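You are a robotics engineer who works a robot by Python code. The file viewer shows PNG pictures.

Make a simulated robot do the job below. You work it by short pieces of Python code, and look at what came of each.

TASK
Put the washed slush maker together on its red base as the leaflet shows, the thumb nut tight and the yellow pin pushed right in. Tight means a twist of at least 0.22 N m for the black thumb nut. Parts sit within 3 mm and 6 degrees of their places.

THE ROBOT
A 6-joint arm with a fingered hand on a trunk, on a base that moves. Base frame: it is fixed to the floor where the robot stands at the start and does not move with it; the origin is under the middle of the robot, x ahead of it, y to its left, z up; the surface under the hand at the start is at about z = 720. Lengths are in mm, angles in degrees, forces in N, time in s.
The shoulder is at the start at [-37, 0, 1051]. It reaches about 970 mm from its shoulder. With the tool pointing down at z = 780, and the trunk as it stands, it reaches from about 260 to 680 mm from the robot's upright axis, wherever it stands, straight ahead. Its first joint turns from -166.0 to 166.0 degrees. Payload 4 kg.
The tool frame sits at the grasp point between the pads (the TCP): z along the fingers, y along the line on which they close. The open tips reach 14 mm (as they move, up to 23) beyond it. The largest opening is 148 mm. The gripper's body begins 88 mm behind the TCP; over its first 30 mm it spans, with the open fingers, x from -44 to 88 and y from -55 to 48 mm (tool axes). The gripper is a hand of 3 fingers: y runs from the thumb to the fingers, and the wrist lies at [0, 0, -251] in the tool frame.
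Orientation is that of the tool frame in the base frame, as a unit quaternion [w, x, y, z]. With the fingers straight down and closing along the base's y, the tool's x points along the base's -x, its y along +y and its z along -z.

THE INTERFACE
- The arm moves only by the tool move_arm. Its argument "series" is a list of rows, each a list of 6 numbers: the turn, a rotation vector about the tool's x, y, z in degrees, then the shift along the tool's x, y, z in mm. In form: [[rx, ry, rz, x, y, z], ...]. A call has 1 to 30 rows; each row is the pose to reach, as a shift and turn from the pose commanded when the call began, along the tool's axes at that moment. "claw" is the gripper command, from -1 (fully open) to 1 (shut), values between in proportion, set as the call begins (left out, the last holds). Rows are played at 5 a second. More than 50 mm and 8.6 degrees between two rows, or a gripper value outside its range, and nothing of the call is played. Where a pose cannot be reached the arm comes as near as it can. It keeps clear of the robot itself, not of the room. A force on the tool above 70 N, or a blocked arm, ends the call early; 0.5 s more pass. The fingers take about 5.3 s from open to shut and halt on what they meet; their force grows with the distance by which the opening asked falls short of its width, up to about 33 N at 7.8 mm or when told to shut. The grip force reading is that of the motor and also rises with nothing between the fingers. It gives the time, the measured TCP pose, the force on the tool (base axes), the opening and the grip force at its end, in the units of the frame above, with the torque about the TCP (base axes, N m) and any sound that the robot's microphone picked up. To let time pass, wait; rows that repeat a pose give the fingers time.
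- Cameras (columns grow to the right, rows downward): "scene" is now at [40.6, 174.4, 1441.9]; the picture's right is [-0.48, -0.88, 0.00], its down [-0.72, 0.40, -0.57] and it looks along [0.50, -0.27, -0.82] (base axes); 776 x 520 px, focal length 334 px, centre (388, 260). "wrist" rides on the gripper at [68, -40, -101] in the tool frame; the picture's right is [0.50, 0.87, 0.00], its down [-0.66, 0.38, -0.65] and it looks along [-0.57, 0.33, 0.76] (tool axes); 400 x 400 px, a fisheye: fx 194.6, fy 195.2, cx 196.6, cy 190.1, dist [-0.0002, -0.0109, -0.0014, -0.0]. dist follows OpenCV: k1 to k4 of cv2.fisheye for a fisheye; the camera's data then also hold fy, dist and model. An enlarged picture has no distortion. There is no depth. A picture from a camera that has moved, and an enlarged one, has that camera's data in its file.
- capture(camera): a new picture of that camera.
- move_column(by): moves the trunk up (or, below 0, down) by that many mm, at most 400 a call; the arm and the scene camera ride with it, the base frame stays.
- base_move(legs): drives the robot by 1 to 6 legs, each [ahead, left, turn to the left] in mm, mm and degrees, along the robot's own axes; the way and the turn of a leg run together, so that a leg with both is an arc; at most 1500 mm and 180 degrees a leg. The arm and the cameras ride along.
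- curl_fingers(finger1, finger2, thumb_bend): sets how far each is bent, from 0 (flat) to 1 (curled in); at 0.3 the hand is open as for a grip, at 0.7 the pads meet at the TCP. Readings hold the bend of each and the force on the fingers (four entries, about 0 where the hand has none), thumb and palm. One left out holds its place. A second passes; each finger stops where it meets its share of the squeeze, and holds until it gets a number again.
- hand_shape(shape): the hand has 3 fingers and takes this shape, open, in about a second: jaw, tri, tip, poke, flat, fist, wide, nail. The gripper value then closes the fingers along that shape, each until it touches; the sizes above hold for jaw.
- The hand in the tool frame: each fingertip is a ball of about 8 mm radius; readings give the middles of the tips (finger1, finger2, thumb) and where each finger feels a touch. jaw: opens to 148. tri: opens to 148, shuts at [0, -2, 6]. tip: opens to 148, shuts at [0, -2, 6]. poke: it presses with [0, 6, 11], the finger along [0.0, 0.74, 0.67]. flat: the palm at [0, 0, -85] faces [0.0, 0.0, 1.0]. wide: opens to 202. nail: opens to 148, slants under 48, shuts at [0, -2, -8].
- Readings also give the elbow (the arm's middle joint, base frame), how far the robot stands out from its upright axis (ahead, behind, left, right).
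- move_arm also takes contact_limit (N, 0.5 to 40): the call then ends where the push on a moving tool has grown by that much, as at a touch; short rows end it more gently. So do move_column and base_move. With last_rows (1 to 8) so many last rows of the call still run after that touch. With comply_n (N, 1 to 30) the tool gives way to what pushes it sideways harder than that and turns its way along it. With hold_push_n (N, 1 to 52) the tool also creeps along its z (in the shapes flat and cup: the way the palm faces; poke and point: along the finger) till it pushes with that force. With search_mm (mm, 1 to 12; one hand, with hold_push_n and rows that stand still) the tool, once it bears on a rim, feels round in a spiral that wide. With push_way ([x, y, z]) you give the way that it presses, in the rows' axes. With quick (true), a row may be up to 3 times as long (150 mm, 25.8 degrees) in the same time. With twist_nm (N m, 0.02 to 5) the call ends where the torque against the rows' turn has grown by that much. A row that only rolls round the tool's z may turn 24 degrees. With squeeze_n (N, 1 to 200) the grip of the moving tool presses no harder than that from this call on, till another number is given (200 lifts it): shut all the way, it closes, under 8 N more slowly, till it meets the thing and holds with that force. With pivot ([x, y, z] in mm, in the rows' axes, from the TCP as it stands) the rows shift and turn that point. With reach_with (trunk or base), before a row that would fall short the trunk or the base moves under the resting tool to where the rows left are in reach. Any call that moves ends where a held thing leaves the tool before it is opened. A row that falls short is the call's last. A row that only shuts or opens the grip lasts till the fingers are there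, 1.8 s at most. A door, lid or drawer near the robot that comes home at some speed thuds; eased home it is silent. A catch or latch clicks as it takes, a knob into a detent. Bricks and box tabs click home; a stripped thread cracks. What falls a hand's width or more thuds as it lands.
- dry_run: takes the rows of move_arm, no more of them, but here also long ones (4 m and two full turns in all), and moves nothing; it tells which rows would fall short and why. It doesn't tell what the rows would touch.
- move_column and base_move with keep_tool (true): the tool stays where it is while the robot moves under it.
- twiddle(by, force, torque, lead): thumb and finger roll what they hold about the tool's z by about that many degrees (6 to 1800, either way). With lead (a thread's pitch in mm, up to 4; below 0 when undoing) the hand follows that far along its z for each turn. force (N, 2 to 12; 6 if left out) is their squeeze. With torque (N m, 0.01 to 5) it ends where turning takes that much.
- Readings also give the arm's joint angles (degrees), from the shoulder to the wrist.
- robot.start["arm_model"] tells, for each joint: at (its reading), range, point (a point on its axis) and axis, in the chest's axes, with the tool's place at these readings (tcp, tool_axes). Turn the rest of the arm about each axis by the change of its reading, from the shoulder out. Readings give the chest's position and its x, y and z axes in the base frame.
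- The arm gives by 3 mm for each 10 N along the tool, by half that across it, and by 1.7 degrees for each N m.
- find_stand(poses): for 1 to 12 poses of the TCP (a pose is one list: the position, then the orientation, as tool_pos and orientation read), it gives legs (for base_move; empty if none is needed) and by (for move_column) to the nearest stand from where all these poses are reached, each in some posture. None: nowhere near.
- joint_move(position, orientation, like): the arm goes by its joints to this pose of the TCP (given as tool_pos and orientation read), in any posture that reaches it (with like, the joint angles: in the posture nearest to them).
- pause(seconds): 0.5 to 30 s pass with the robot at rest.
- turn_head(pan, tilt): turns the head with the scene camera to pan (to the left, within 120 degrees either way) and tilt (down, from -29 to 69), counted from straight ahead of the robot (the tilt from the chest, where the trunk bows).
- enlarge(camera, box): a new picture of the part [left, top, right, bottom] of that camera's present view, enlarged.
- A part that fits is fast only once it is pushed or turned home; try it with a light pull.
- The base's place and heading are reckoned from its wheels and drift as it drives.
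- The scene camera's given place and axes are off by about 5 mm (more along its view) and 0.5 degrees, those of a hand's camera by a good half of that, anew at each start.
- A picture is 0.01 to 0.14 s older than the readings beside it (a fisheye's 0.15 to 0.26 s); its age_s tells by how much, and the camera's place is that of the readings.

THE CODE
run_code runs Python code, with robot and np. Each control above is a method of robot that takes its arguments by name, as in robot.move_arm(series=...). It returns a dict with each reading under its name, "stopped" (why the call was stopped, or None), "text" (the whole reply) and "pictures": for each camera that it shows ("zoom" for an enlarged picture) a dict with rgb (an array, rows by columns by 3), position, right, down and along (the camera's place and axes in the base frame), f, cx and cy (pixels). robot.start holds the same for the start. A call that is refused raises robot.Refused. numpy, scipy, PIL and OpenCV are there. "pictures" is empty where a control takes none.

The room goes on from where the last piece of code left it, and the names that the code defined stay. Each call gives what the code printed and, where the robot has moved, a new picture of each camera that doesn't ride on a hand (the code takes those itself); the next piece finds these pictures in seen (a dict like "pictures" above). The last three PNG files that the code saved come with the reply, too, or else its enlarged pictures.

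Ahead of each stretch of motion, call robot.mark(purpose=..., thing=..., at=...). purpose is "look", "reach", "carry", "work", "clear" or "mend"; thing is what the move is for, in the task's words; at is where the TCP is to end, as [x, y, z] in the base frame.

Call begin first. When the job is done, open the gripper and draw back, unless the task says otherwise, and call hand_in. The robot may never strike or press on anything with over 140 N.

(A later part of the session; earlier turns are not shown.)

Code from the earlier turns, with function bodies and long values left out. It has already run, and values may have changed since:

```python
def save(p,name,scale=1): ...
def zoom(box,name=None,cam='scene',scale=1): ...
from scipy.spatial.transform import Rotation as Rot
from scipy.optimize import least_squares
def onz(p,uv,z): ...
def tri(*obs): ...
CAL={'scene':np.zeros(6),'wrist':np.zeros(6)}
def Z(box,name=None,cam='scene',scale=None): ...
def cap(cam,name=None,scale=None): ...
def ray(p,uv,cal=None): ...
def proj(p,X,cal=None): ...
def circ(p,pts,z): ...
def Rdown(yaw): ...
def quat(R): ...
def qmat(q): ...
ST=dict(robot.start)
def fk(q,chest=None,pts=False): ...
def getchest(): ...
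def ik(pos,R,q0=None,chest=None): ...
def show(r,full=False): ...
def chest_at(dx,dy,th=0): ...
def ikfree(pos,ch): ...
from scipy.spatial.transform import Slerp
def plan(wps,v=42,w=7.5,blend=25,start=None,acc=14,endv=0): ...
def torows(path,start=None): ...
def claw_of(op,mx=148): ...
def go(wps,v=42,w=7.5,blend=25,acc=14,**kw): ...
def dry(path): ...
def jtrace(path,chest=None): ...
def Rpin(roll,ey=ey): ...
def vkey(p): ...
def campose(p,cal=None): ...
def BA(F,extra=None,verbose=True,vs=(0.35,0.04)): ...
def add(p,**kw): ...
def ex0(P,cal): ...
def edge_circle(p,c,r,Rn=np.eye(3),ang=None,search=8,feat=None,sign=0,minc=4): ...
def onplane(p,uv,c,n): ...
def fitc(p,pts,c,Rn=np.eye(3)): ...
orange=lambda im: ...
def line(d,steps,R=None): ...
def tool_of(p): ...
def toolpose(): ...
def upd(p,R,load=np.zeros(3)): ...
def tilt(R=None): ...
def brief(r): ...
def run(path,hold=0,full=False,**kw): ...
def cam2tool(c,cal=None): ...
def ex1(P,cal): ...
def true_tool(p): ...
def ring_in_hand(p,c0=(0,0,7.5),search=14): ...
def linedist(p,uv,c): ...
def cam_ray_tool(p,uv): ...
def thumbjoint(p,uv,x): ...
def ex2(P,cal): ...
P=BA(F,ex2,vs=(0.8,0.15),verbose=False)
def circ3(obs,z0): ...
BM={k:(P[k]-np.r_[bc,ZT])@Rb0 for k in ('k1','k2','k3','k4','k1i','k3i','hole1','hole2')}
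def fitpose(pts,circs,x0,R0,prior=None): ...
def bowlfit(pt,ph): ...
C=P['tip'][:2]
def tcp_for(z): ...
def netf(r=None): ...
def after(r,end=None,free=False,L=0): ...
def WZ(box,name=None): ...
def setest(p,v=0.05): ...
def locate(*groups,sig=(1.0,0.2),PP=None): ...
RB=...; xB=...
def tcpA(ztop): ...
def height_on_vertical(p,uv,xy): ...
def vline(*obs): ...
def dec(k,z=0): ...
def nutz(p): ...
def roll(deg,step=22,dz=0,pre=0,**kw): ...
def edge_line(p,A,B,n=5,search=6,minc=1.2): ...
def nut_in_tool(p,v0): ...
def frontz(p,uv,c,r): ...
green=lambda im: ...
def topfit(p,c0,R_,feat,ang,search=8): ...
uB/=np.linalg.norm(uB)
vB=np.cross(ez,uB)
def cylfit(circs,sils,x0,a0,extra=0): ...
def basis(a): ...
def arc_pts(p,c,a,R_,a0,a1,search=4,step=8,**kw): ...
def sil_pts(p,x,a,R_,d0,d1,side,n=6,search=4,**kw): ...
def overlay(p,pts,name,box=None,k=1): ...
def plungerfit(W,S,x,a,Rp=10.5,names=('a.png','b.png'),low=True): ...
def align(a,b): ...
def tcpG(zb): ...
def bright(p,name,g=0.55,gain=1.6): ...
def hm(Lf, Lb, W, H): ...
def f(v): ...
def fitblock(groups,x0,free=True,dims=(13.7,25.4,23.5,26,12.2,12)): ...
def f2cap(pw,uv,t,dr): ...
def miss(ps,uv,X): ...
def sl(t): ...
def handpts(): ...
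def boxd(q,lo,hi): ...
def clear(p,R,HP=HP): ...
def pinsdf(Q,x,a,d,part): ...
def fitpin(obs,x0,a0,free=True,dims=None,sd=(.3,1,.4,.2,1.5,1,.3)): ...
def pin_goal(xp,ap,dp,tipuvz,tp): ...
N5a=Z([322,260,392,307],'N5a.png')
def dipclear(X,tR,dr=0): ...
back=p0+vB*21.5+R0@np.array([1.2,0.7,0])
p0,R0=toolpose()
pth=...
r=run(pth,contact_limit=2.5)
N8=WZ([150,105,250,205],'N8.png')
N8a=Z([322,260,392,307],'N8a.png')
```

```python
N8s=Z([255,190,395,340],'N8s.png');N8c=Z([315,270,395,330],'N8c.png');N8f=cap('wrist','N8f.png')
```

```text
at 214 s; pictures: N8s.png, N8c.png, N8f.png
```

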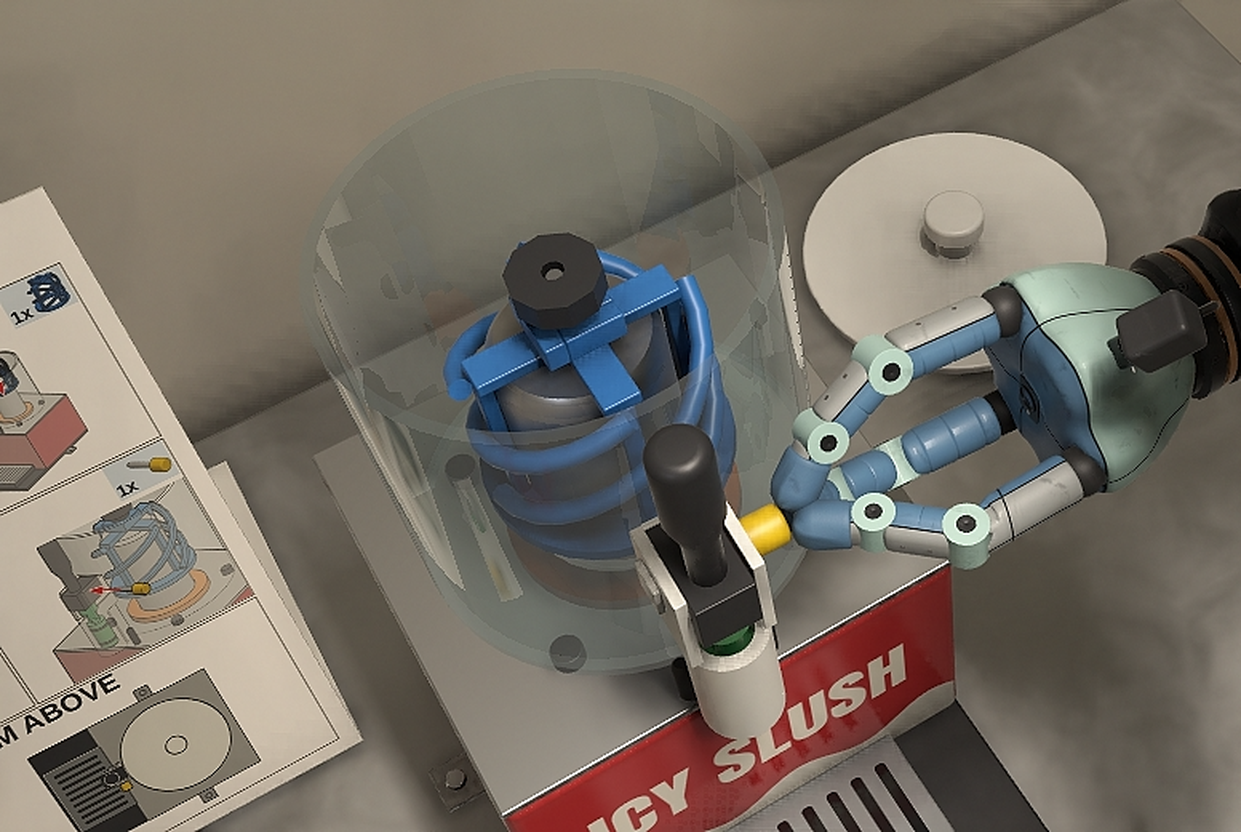

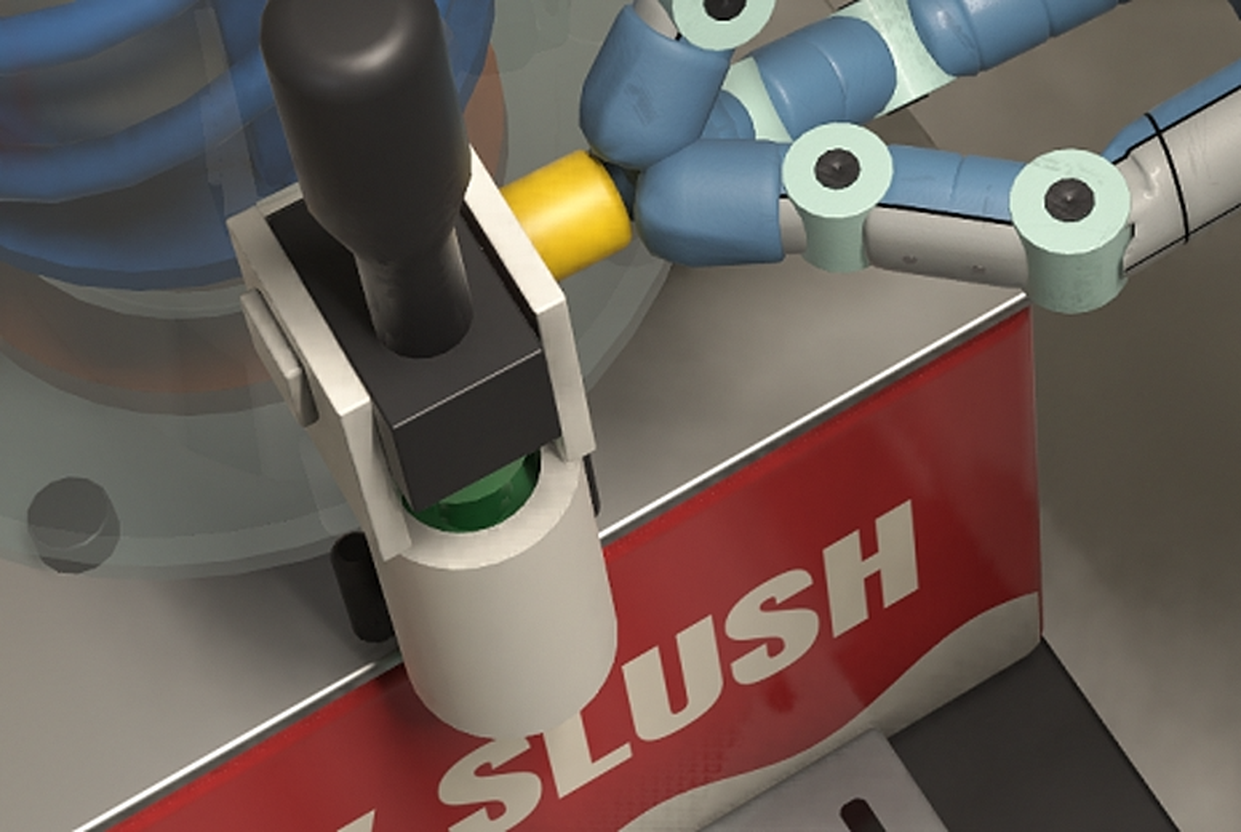

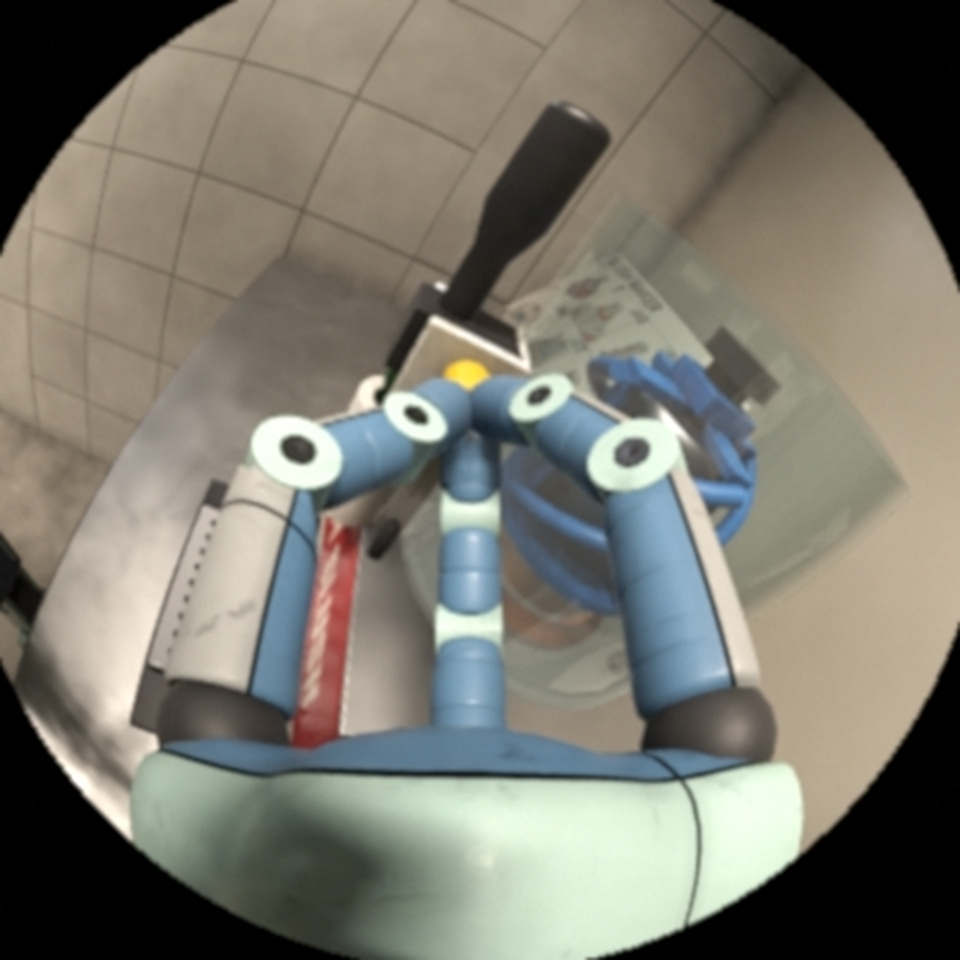

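```python
CAL['views'][vkey(N8a)]=CAL['views'][vkey(N5a)].copy()
print('fixed pts',[(proj(N8s,P[k])-uv).round(1) for k,uv in dict(cFL=(502,818),cBL=(313,458),padFL=(567,650)).items()],proj(N8c,P['padFL'])-(72,517))
k8=dict(k1=(513,561),k1i=(476,578),k3=(226,709),k3i=(265,688),k4=(83,461))
k5=dict(k1=(538,544),k1i=(501,562),k3=(254,697),k3i=(292,675),k4=(104,452))
A=np.array([onz(N5a,k5[k],982.9) for k in k8]);B=np.array([onz(N8a,k8[k],982.9) for k in k8]);print((B-A)@RB)
# the rim
rimc=np.array([xB[0],xB[1],1047.])
for R_ in (84.5,80):
    pts=edge_circle(N8s,rimc,R_,ang=np.arange(-50,60,5),search=3,minc=1);print(R_,len(pts),np.mean([np.linalg.norm(onz(N8s,uv,1047)-rimc) for uv in pts]))
pts=np.vstack([edge_circle(N8s,rimc,84.5,ang=np.arange(-100,70,5),search=4,minc=.6)]);print(circ(N8s,pts,1047))
def f(v):
    Rz=Rot.from_euler('z',v[2],degrees=True).as_matrix();return np.r_[((A-xB)@Rz.T+xB+[v[0],v[1],0]-B)[:,:2].ravel(),v[:2]*.05]
s=least_squares(f,[0,0,0]);print(s.x,s.fun.round(2))
xB2=xB+[s.x[0],s.x[1],0];RB2=Rot.from_euler('z',s.x[2],degrees=True).as_matrix()@RB
h2=xB2+RB2@np.array([99.6,17.6,92.25])
for uv in [(581,423),(565,394),(594,455)]:
    print('head back edge',RB2.T@(onplane(N8a,uv,h2+RB2@np.array([3.7,0,6.4]),RB2@np.array([.5,0,.866]))-xB2))
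P2=dict(P);P2.update({'B'+k:xB2+RB2@v for k,v in BM.items()})
locate((N8,dict(Bk1=(299,324),Bk1i=(299,294),Bk2=(668,512),Bk3=(311,156))),PP=P2)
print('head front edge in wrist (z near 92.25+6.9, u near 103.6 if home)',[RB2.T@(onplane(N8,(427,471),h2+RB2[:,1]*dv,RB2[:,1])-xB2) for dv in (0.7,2.7)])
print('posts',RB2.T@(P['postL']-xB2),RB2.T@(P['postR']-xB2),'before',RB.T@(P['postL']-xB),RB.T@(P['postR']-xB))
pm=(P['postL']+P['postR'])/2;print(np.degrees(np.arctan2(pm[1]-C[1],pm[0]-C[0])))
```

```text
fixed pts [array([ 0.9, -3.1]), array([-0.4, -1. ]), array([ 0. , -0.4])] [-1.6  -2.55]
[[ 0.5  -3.23  0.01]
 [ 0.39 -3.16  0.01]
 [-0.23 -3.11  0.01]
 [-0.06 -3.09  0.01]
 [-0.12 -2.37  0.  ]]
84.5 22 84.67573676636522
80 22 79.62364684834539
(array([573.95, -98.5 ,  84.97]), np.float64(0.40294317876971775))
[-0.24  0.72 -1.15] [-0.01 -0.09 -0.04 -0.02 -0.04  0.02  0.03  0.05  0.06  0.04 -0.01  0.04]
head back edge [104.11  33.49  98.18]
head back edge [100.87  33.37 100.05]
head back edge [107.48  33.15  96.24]
view corr [-0.83 -0.05  1.12 -0.16  0.04  0.01] sd [0.48 0.51 0.74 0.18 0.18 0.17] px [4.6 1.6 1.5 3.9]
head front edge in wrist (z near 92.25+6.9, u near 103.6 if home) [array([103.59,  18.3 ,  98.43]), array([104.17,  20.3 ,  99.43])]
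posts [ 93.43 -15.94  17.14] [92.42 20.99 17.07] before [ 93.28 -18.55  17.14] [93.02 18.4  17.08]
-175.35970410121695
at 214 s; pictures: none, as the robot has not moved
```

```python
def handpts2(dr=0):
    L=[]
    for a in (30,150,270):
        e=np.array([np.cos(np.radians(a)),np.sin(np.radians(a)),0])
        for r_,z_,rad,k in [(7.5,5.5,8.5,1),(24.5,-7.5,11,1),(33,-22,10,.85),(41,-38,12,.7),(39,-65,12,.3),(36,-95,17,0)]: L.append((e*(r_+k*dr)+[0,0,z_],rad))
    return L+[(np.array([0,0,-120.]),52),(np.array([0,0,-180.]),45),(np.array([0,0,-251.]),58),(np.array([74,-43,-108.]),26)]
HC=handpts2()
p0,R0=toolpose();az=np.radians(212);e_r=np.array([np.cos(az),np.sin(az),0]);Rr=Rdown(-58)
cp=np.array([574.0,-98.4,0])+e_r*(82.3+4)
def sl(t): return Slerp([0,1],Rot.from_matrix([R0,Rr]))(t).as_matrix()
wps=[(p0+vB*20+uB*4,R0),((474,-182,1040),sl(.4)),((490,-158,1088),sl(.8)),(cp+[0,0,1080],Rr),(cp+[0,0,1069],Rr)]
pth=plan(wps,v=40,w=8,blend=6,acc=10);print(len(pth))
q=np.array(ST['joint angles'])
for p,R in pth:
    q,e=ik(p,R,q);print(p.round(0),clear(p,R,HC),q.round(0),round(e,1))
```

```text
16
[ 475. -161.  972.] (np.float64(15.2), 'bowl', 1) [ 27.  55.   0. 111.  62.  96. -83.] 0.0
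[ 474. -172.  977.] (np.float64(22.7), 'bowl', 1) [ 28.  53.   0. 111.  60.  95. -82.] 0.0
[ 474. -174.  988.] (np.float64(22.5), 'bowl', 1) [ 28.  48.   0. 112.  59.  91. -81.] 0.0
[ 474. -176. 1003.] (np.float64(22.4), 'bowl', 1) [ 27.  42.   0. 114.  56.  87. -78.] 0.0
[ 474. -178. 1017.] (np.float64(22.3), 'bowl', 1) [ 26.  35.   0. 115.  53.  82. -76.] 0.0
[ 474. -181. 1031.] (np.float64(23.1), 'bowl', 1) [ 24.  29.   0. 116.  49.  78. -72.] 0.0
[ 475. -180. 1044.] (np.float64(25.3), 'bowl', 1) [ 22.  24.   0. 117.  46.  74. -68.] 0.0
[ 479. -175. 1054.] (np.float64(23.2), 'bowl', 0) [ 18.  19.   0. 117.  42.  70. -64.] 0.0
[ 482. -170. 1065.] (np.float64(19.8), 'bowl', 7) [ 14.  15.   0. 117.  37.  66. -58.] 0.0
[ 486. -165. 1075.] (np.float64(21.3), 'bowl', 6) [ 10.  11.   0. 117.  30.  62. -52.] 0.0
[ 489. -160. 1085.] (np.float64(24.3), 'tap', 0) [  5.   8.   0. 116.  23.  59. -44.] 0.0
[ 493. -154. 1086.] (np.float64(20.4), 'tap', 0) [ -0.   7.   0. 116.  15.  56. -37.] 0.0
[ 496. -150. 1083.] (np.float64(15.3), 'tap', 0) [ -4.   6.   0. 116.   8.  54. -30.] 0.0
[ 499. -146. 1081.] (np.float64(11.8), 'tap', 0) [ -8.   6.   0. 116.   3.  53. -25.] 0.0
[ 501. -144. 1076.] (np.float64(8.0), 'tap', 0) [-10.   7.   0. 116.  -1.  51. -22.] 0.0
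[ 501. -144. 1069.] (np.float64(1.5), 'tap', 1) [-10.   8.   0. 117.  -1.  50. -21.] 0.0
at 214 s; pictures: none, as the robot has not moved
```

```python
robot.mark(purpose='mend',thing='bowl, turned a little by the push on the pin',at=list((cp+[0.8,-2.4,1060.5]).round(1)))
r=run(pth)
M1=WZ([140,110,260,230],'M1.png');M1a=Z([315,255,395,310],'M1a.png');M1f=cap('wrist','M1f.png')
```

```text
time: 217.7 | tool_pos: [500.7, -145.4, 1072.5] | orientation: [0.002, 0.485, 0.874, 0.0] | force: [0.4, -0.3, 0.1] | torque: [0.01, 0.0, 0.02] | opening: 0.0 | grip_force: 3.0 | finger forces: [0.0, 0.0, 0.1, 0.0, 0.1, 0.0] | fingertips: [[7.3, 4.2, 5.2], [-5.6, 3.9, 6.1], [-0.7, -6.8, 5.9]] | joint angles: [-10.0, 7.2, 0.0, 117.1, -1.3, 50.2, -21.1] | joints allow a turn about the tool's z of: [190.0, -150.0] | chest position: [66.7, -212.5, 1158.1]
  est [ 500.78 -144.45 1069.89] tilt,yaw [ 0.03 -0.02] -58.01
  cam says [ 500.29 -144.58 1071.47] est [ 500.68 -144.48 1070.21]
at 218 s; pictures: scene, M1.png, M1a.png, M1f.png
```

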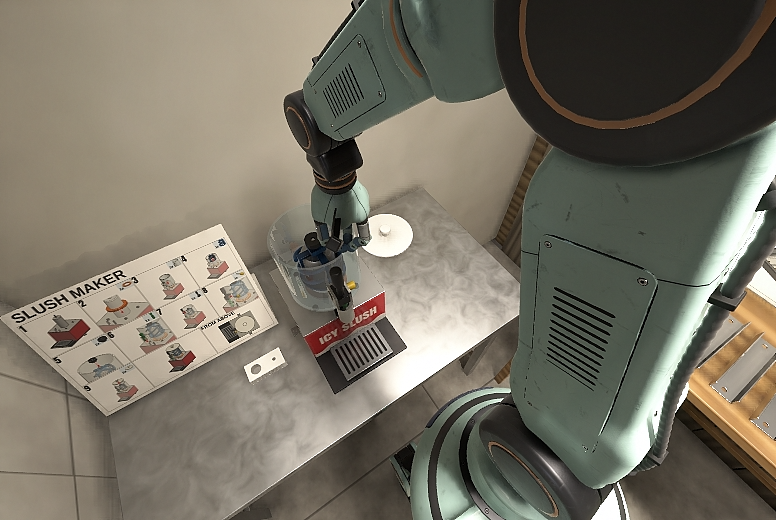

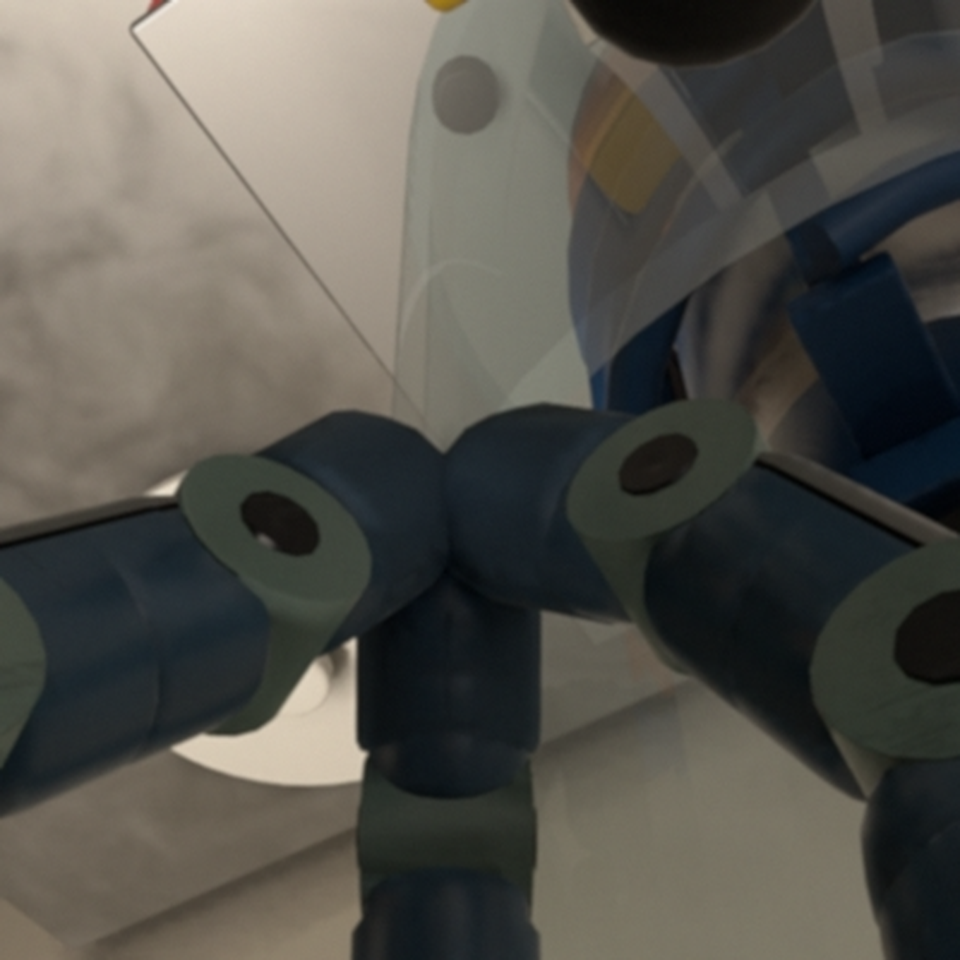

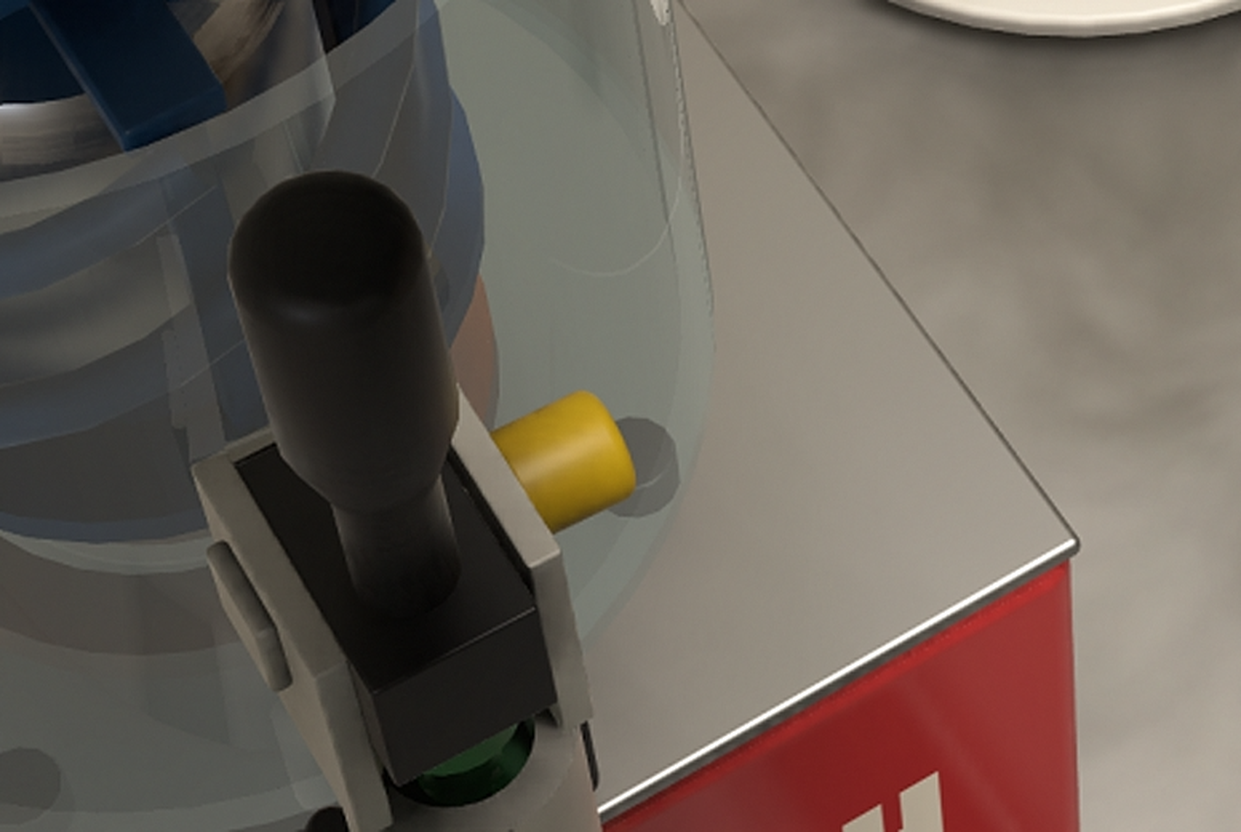

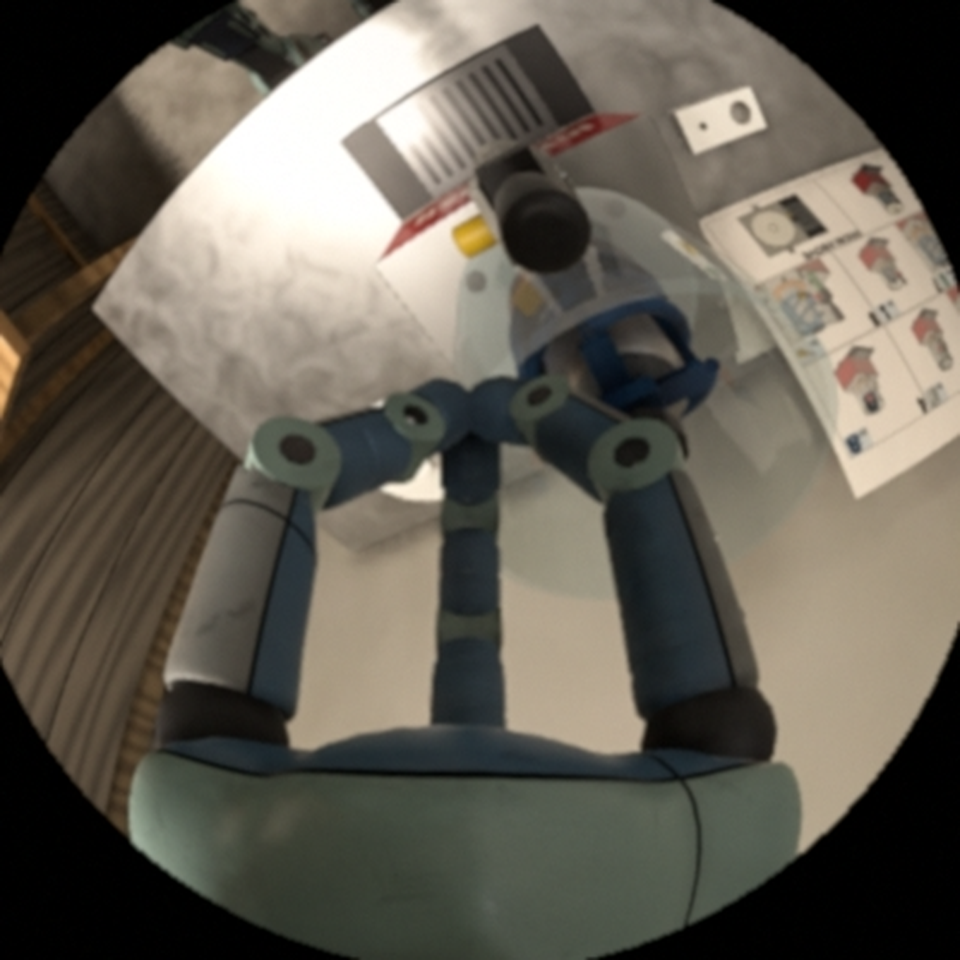

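```python
locate((M1a,dict(cFR=(1080,545),padFR=(635,456))))
locate((M1,dict(cFR=(131,30),padFR=(465,99))),(M1f,dict(padFL=(616,209),blk2=(693,153),blk4=(768,126),blk1=(749,87),blk3=(674,112))))
tp,tR=true_tool(M1);print(tp,tilt(tR))
for t in ST['fingertips']: print(np.linalg.norm((tp+tR@np.array(t)-xB2)[:2]))
print('rim',[np.linalg.norm((onz(M1,uv,1047)-xB2)[:2]).round(1) for uv in [(510,395),(570,335),(770,195),(665,315),(785,235)]])
def bowlpose(p,k8):
    B=np.array([onz(p,k8[k],982.9) for k in k8]);A=np.array([onz(N5a,k5[k],982.9) for k in k8])
    print('shift of the bracket from its first place (u,v)',((B-A)@RB)[:,:2].round(2).tolist())
bowlpose(M1a,dict(k1=(561,551),k1i=(529,566),k3=(315,676),k3i=(349,658),k4=(191,465)))
M1z=WZ([175,65,245,135],'M1z.png')
```

```text
view corr [-0.13 -0.04  0.05  0.03 -0.07 -0.04] sd [0.95 0.94 0.98 0.07 0.07 0.17] px [0.5 0.5]
view corr [-0.08  0.46 -0.14 -0.08 -0.04  0.  ] sd [0.71 0.71 0.79 0.13 0.12 0.11] px [1.1 1.8 0.9 1.3 2.7 0.7 1.1]
[ 500.55 -144.91 1071.98] (array([0.39, 0.01]), -58.07)
83.04581050184207
83.30998493346286
93.78527026253832
rim [np.float64(85.0), np.float64(84.6), np.float64(83.7), np.float64(79.5), np.float64(79.4)]
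shift of the bracket from its first place (u,v) [[-0.44, -3.02], [-0.51, -3.02], [-1.38, -2.9], [-1.18, -2.8], [-1.31, -2.42]]
at 218 s; pictures: M1z.png
```

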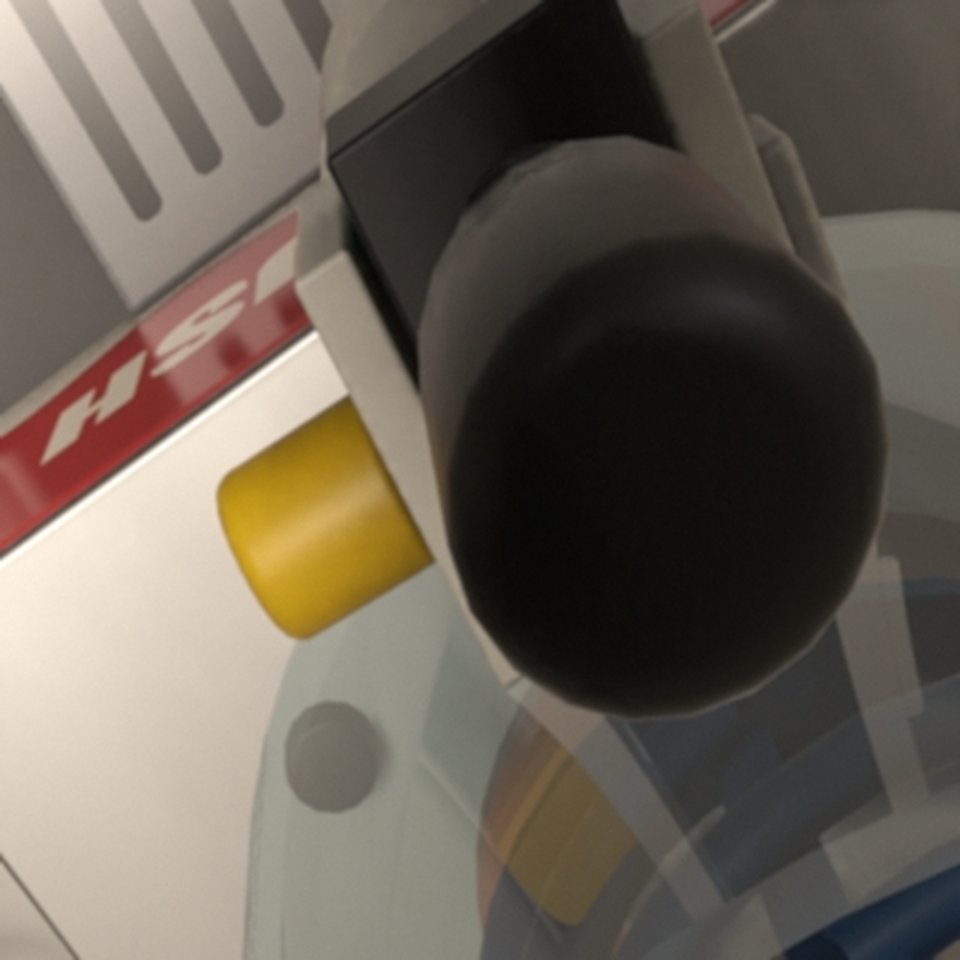

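```python
p0,R0=toolpose()
r=run([(p0-e_r*0.8+[0,0,-d],R0) for d in (3,6,8,9.5,10.7,11.7,12.7,13.7,14.7,15.7)],contact_limit=2.5)
p0,R0=toolpose()
if r['stopped']:
    d=RB@np.array([0.5,2.9,0])
    r=run([(p0+d*t,R0) for t in (0,0,0,.25,.5,.75,1)],hold_push_n=3.5)
M2a=Z([315,255,395,310],'M2a.png');bright(M2a,'M2a.png',.7,1.3)
```

```text
time: 219.1 | tool_pos: [500.1, -143.5, 1063.2] | orientation: [0.002, 0.485, 0.874, 0.0] | force: [-0.3, -0.2, 0.5] | torque: [-0.01, 0.02, 0.0] | opening: 0.0 | grip_force: 3.6 | finger forces: [0.0, 0.0, 0.1, 0.0, 0.1, 0.0] | fingertips: [[7.3, 4.2, 5.2], [-5.6, 3.9, 6.1], [-0.7, -6.8, 5.9]] | joint angles: [-10.2, 8.1, 0.0, 117.3, -1.3, 49.0, -20.8] | joints allow a turn about the tool's z of: [190.0, -150.0] | chest position: [66.6, -212.5, 1158.1] | stopped in row 4: the force on the tool changed by as much as was asked; the commanded pose now lies on the row's line, as far along as the tool got
  est [ 500.11 -143.51 1063.27] tilt,yaw [ 0.2  -0.11] -58.05
time: 220.8 | tool_pos: [501.8, -143.8, 1062.6] | orientation: [0.002, 0.485, 0.874, 0.001] | force: [0.6, 1.0, 3.8] | torque: [0.01, 0.01, 0.02] | opening: 0.2 | grip_force: 3.3 | finger forces: [0.0, 0.0, 0.0, 0.1, 0.1, 0.1] | fingertips: [[7.3, 4.2, 5.2], [-6.4, 4.5, 5.6], [-0.7, -6.8, 5.9]] | joint angles: [-9.9, 8.0, 0.0, 117.6, -1.2, 48.8, -21.2] | joints allow a turn about the tool's z of: [190.0, -150.0] | chest position: [66.6, -212.5, 1158.1]
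  est [ 500.78 -145.18 1061.46] tilt,yaw [ 0.23 -0.06] -58.05
at 221 s; pictures: scene, M2a.png
```

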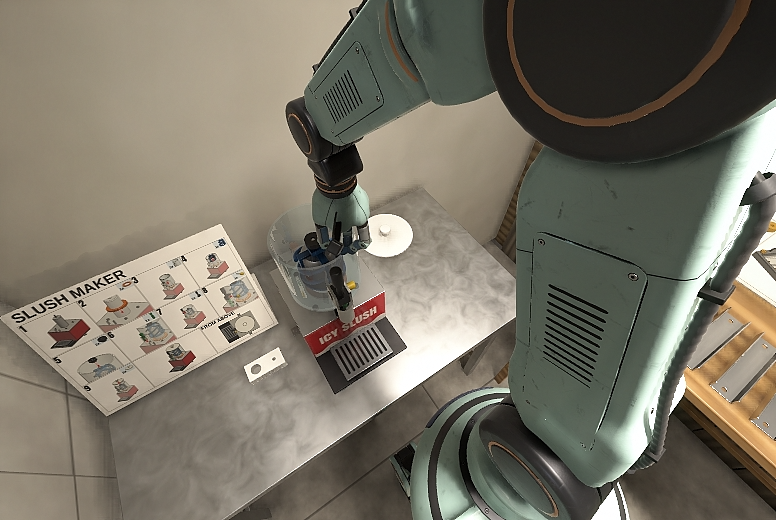

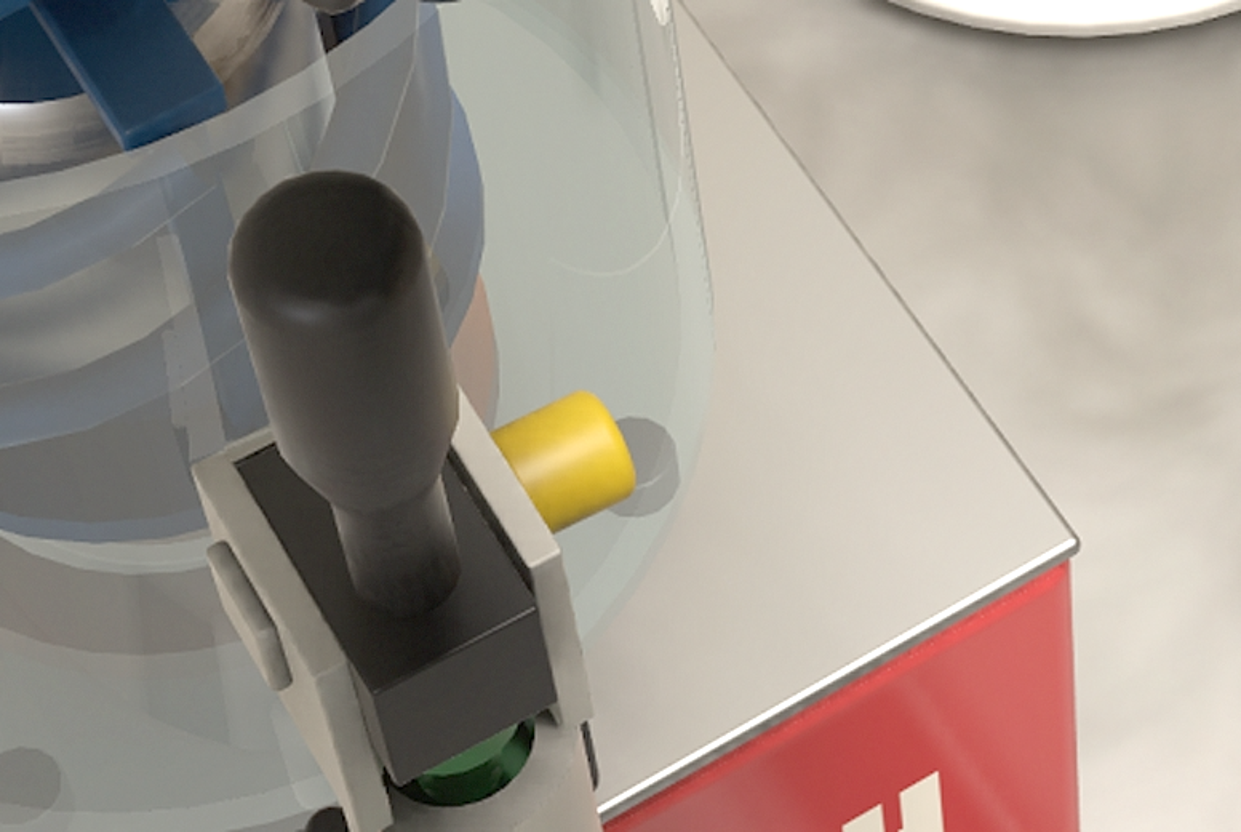

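```python
p0,R0=toolpose()
d=RB@np.array([1.4,2.8,0])
r=run([(p0+d*t,R0) for t in (.25,.5,.75,1)],hold_push_n=3.8)
M3a=Z([315,255,395,310],'M3a.png');bright(M3a,'M3a.png',.7,1.3);M3=WZ([140,110,260,230],'M3.png')
```

```text
time: 221.8 | tool_pos: [499.7, -147.2, 1062.7] | orientation: [0.002, 0.485, 0.874, 0.001] | force: [0.3, 0.9, 3.2] | torque: [0.02, -0.01, -0.02] | opening: 0.2 | grip_force: 3.4 | finger forces: [0.0, 0.0, 0.1, 0.0, 0.1, 0.1] | fingertips: [[7.3, 4.2, 5.2], [-6.4, 4.5, 5.6], [-0.7, -6.8, 5.9]] | joint angles: [-9.4, 7.8, 0.0, 117.9, -1.1, 48.7, -21.7] | joints allow a turn about the tool's z of: [190.0, -150.0] | chest position: [66.6, -212.4, 1158.1]
  est [ 499.61 -147.82 1061.74] tilt,yaw [ 0.24 -0.04] -58.05
  cam says [ 500.27 -145.88 1062.98] est [ 499.77 -147.35 1061.81]
at 222 s; pictures: scene, M3a.png, M3.png
```

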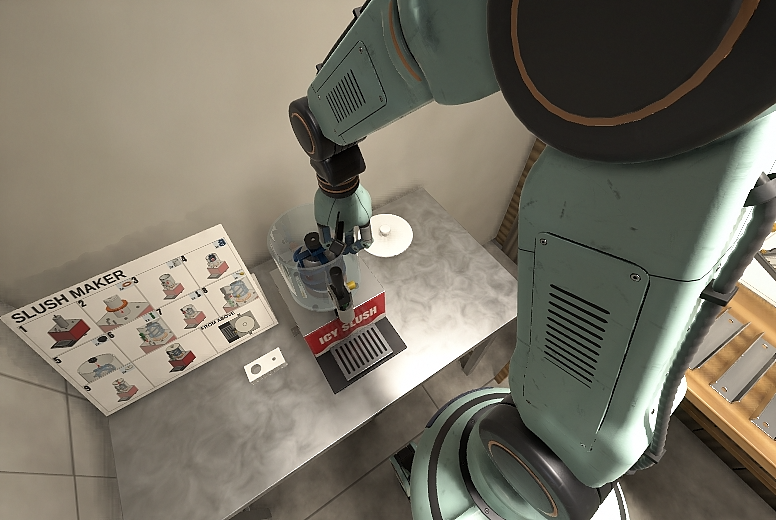

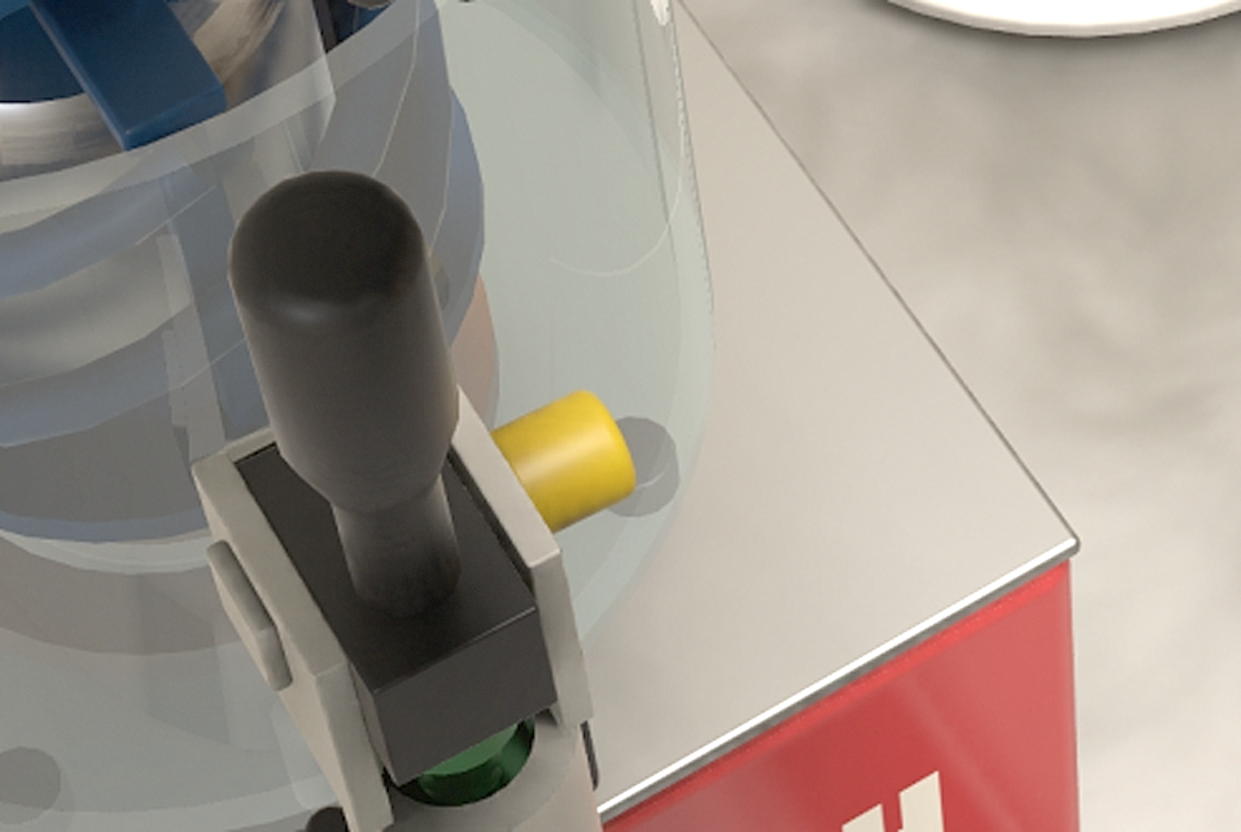

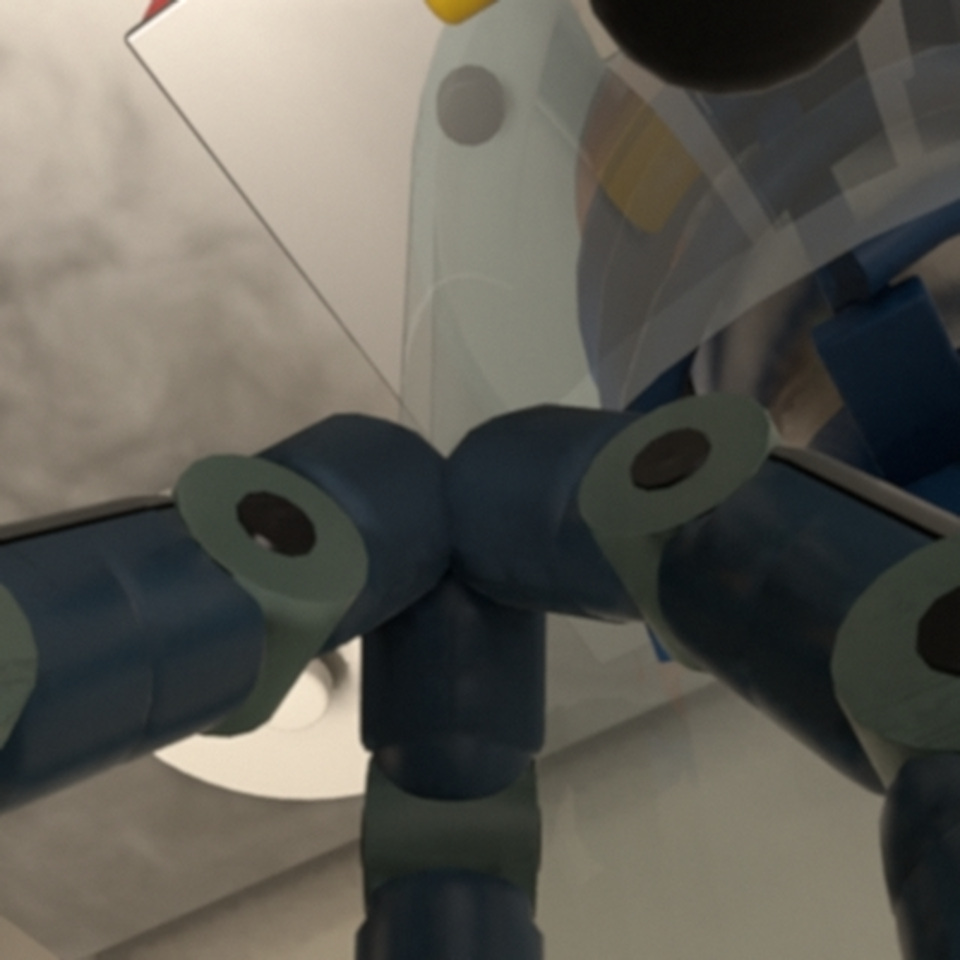

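```python
def chain():
    L=[]
    J=[(7.5,5.5,8),(24.5,-7.5,10.5),(41,-38,11.5),(36,-92,13)]
    for a in (30,150,270):
        e=np.array([np.cos(np.radians(a)),np.sin(np.radians(a)),0])
        for i in range(3):
            for t in np.linspace(0,1,5)[:-1]:
                r_,z_,rad=np.array(J[i])*(1-t)+np.array(J[i+1])*t
                if i==0: rad=8
                L.append((*(e*r_+[0,0,z_]),rad,i==0 and t<.6))
    L+=[(0,0,-110,52,0),(0,0,-180,45,0),(0,0,-251,58,0),(74,-43,-108,26,0)]
    return np.array(L,float)
CH=chain()
def obst(Q):
    def bx(lo,hi): return np.linalg.norm(np.maximum(np.maximum(np.array(lo)-Q,Q-np.array(hi)),0),axis=1)
    def cy(u,R_,z0,z1): return np.hypot(np.maximum(np.hypot(Q[:,0]-u,Q[:,1])-R_,0),np.maximum(np.maximum(z0-Q[:,2],Q[:,2]-z1),0))
    cheek=np.minimum(bx((82,-17.6,59),(119.5,17.6,105)),bx((91,-20,84),(108,0,101)))
    other=np.min([cy(0,85,0,169),bx((119,-13,80),(125,13,106)),cy(111.6,7,105,140),cy(111.6,11.5,130,187),cy(111.8,16.5,-10,59),bx((91,17,84),(108,34,101)),bx((-99,-104,-160),(99,104,-8))],axis=0)
    return cheek,other
def gaps(p,R):
    Q=(p+CH[:,:3]@R.T-xB2)@RB2;c,o=obst(Q);tip=CH[:,4]>0
    return (c-CH[:,3])[tip].min(),min((c-CH[:,3])[~tip].min(),(o-CH[:,3]).min())
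p0,R0=toolpose();res=[]
for tl in (20,25,30,35,40,45):
  for azi in range(20,91,10):
    z=RB2@np.array([-np.cos(np.radians(azi))*np.sin(np.radians(tl)),np.sin(np.radians(azi))*np.sin(np.radians(tl)),-np.cos(np.radians(tl))])
    for yaw in range(-118,3,10):
        R=align(np.array([0,0,-1.]),z)@Rdown(yaw)
        tips=CH[[0,12,24],:3]@R.T@RB2;k=np.argmax(tips[:,1])
        for zc in (98,101):
            p=xB2+RB2@(np.array([114.5,-25.6,zc])-tips[k])
            g=gaps(p,R);res.append((round(g[1],1),round(g[0],1),tl,azi,yaw,zc,k,round(np.degrees(Rot.from_matrix(R0.T@R).magnitude())),np.sort(tips[:,1]-tips[k,1])[1].round(1)))
for tl in (20,25,30,35,40,45):
    for x_ in sorted([x_ for x_ in res if x_[2]==tl and x_[1]>-.3],key=lambda x_:-x_[0]+.06*x_[7])[:3]: print(np.array(x_))
```

```text
[  5.3  -0.1  40.   60.  -68.  101.    1.   41.   -0.8]
[  5.3  -0.   40.   70.  -68.  101.    1.   41.   -1. ]
[  4.7  -0.   40.   80.  -68.  101.    1.   41.   -1.4]
[  5.4  -0.   45.   80.  -68.  101.    1.   46.   -1.1]
[  5.3  -0.   45.   70.  -68.  101.    1.   46.   -0.6]
[  5.4  -0.   45.   70.  -78.  101.    1.   49.   -2.3]
at 222 s; pictures: none, as the robot has not moved
```

```python
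tl,azi,yaw=43,66,-64
z=RB2@np.array([-np.cos(np.radians(azi))*np.sin(np.radians(tl)),np.sin(np.radians(azi))*np.sin(np.radians(tl)),-np.cos(np.radians(tl))])
Rm=align(np.array([0,0,-1.]),z)@Rdown(yaw);tips=CH[[0,12,24],:3]@Rm.T@RB2
pm_=xB2+RB2@(np.array([114.5,-25.6,99])-tips[1]);print(gaps(pm_,Rm),(pm_-xB2)@RB2+tips,pm_)
def sl(t): return Slerp([0,1],Rot.from_matrix([R0,Rm]))(t).as_matrix()
v2=RB2[:,1];u2=RB2[:,0]
wps=[(p0+[0,0,42],R0),((462,-85,1104),sl(.5)),(pm_-v2*34+u2*5+[0,0,60],sl(.9)),(pm_-v2*24,Rm),(pm_-v2*7,Rm)]
pth=plan(wps,v=32,w=7,blend=7,acc=9);print(len(pth))
q=np.array(ST['joint angles'])
for p,R in pth:
    q,e=ik(p,R,q);print(p.round(0),np.round(gaps(p,R),1),q.round(0),round(e,1))
print(fk(q,pts=True)[2].round(0));dry(pth)
```

```text
(np.float64(-0.01814217876434565), np.float64(4.638528350041096)) [[118.14 -34.38  90.14]
 [114.5  -25.6   99.  ]
 [126.66 -25.55  94.43]] [450.92 -72.85 976.3 ]
13
[ 500. -147. 1070.] [76.5  9.9] [ -9.   7.   0. 117.  -1.  50. -22.] 0.0
[ 500. -147. 1087.] [92.8 26.5] [ -9.   6.   0. 116.  -1.  53. -22.] 0.0
[ 495. -139. 1104.] [107.6  37.4] [-13.   3.   0. 116.  -5.  54. -16.] 0.0
[ 483. -120. 1104.] [106.5  26.7] [-20.   2.   0. 119. -14.  53.  -2.] 0.0
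[ 472. -101. 1104.] [106.   24.1] [-28.   2.   0. 120. -23.  55.  12.] 0.0
[ 461.  -83. 1100.] [101.7  22.3] [-35.   4.   0. 121. -31.  57.  25.] 0.0
[ 455.  -66. 1076.] [81.  14.9] [-41.   9.   0. 122. -38.  59.  37.] 0.0
[ 448.  -50. 1052.] [64.4 26.6] [-46.  15.   0. 122. -43.  61.  48.] 0.0
[ 445.  -41. 1025.] [48.2 28.4] [-49.  21.   0. 121. -47.  62.  56.] 0.0
[ 447.  -45. 1000.] [31.3 25.3] [-49.  25.   0. 121. -50.  61.  61.] 0.0
[449. -49. 982.] [22.5 22.6] [-49.  28.   0. 122. -52.  60.  64.] 0.0
[450. -60. 976.] [12.  15.8] [-48.  28.   0. 123. -53.  59.  65.] 0.0
[451. -66. 976.] [ 6.  10.3] [-47.  27.   0. 124. -54.  59.  65.] 0.0
[[  81. -212.  989.]
 [  96. -212. 1155.]
 [ 141. -174. 1251.]
 [ 265.  -60. 1455.]
 [ 316.    4. 1372.]
 [ 372.   87. 1159.]
 [ 394.   44. 1108.]]
13 rows: every row is in reach
fingertips at the last pose, as now bent (base frame): [[453.0, -64.0, 967.0], [458.0, -72.0, 976.0], [446.0, -73.0, 972.0]]
at 222 s; pictures: scene
```

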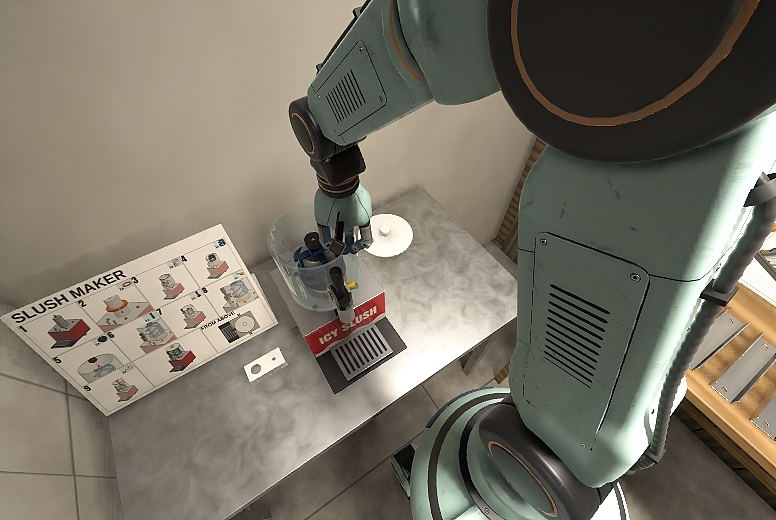

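```python
robot.mark(purpose='mend',thing='bowl, turned a little by the push on the pin',at=list((pm_+v2*3).round(1)))
wps=[(p0+[0,0,42],R0),((461,-78,1104),sl(.5)),(pm_-v2*36+u2*5+[0,0,62],sl(.9)),(pm_-v2*25,Rm),(pm_-v2*8,Rm)]
r=run(plan(wps,v=32,w=7,blend=7,acc=9))
M4=WZ([140,110,260,230],'M4.png');M4f=cap('wrist','M4f.png');M4a=Z([315,255,395,310],'M4a.png')
```

```text
time: 224.9 | tool_pos: [450.3, -65.8, 974.7] | orientation: [0.317, 0.492, 0.789, -0.187] | force: [0.4, 0.7, 0.6] | torque: [0.01, 0.02, -0.02] | opening: 0.1 | grip_force: 2.9 | finger forces: [0.0, 0.1, 0.1, 0.0, 0.1, 0.0] | fingertips: [[7.3, 4.2, 5.2], [-6.0, 3.3, 5.8], [-0.7, -6.8, 5.9]] | joint angles: [-47.5, 27.6, 0.0, 123.9, -54.1, 58.6, 65.4] | joints allow a turn about the tool's z of: [100.0, -230.0] | chest position: [66.7, -212.3, 1158.1]
  est [450.43 -65.18 975.75] tilt,yaw [ 17.98 -34.84] -63.63
  cam says [448.56 -65.89 975.89] est [449.96 -65.36 975.79]
at 225 s; pictures: scene, M4.png, M4f.png, M4a.png
```

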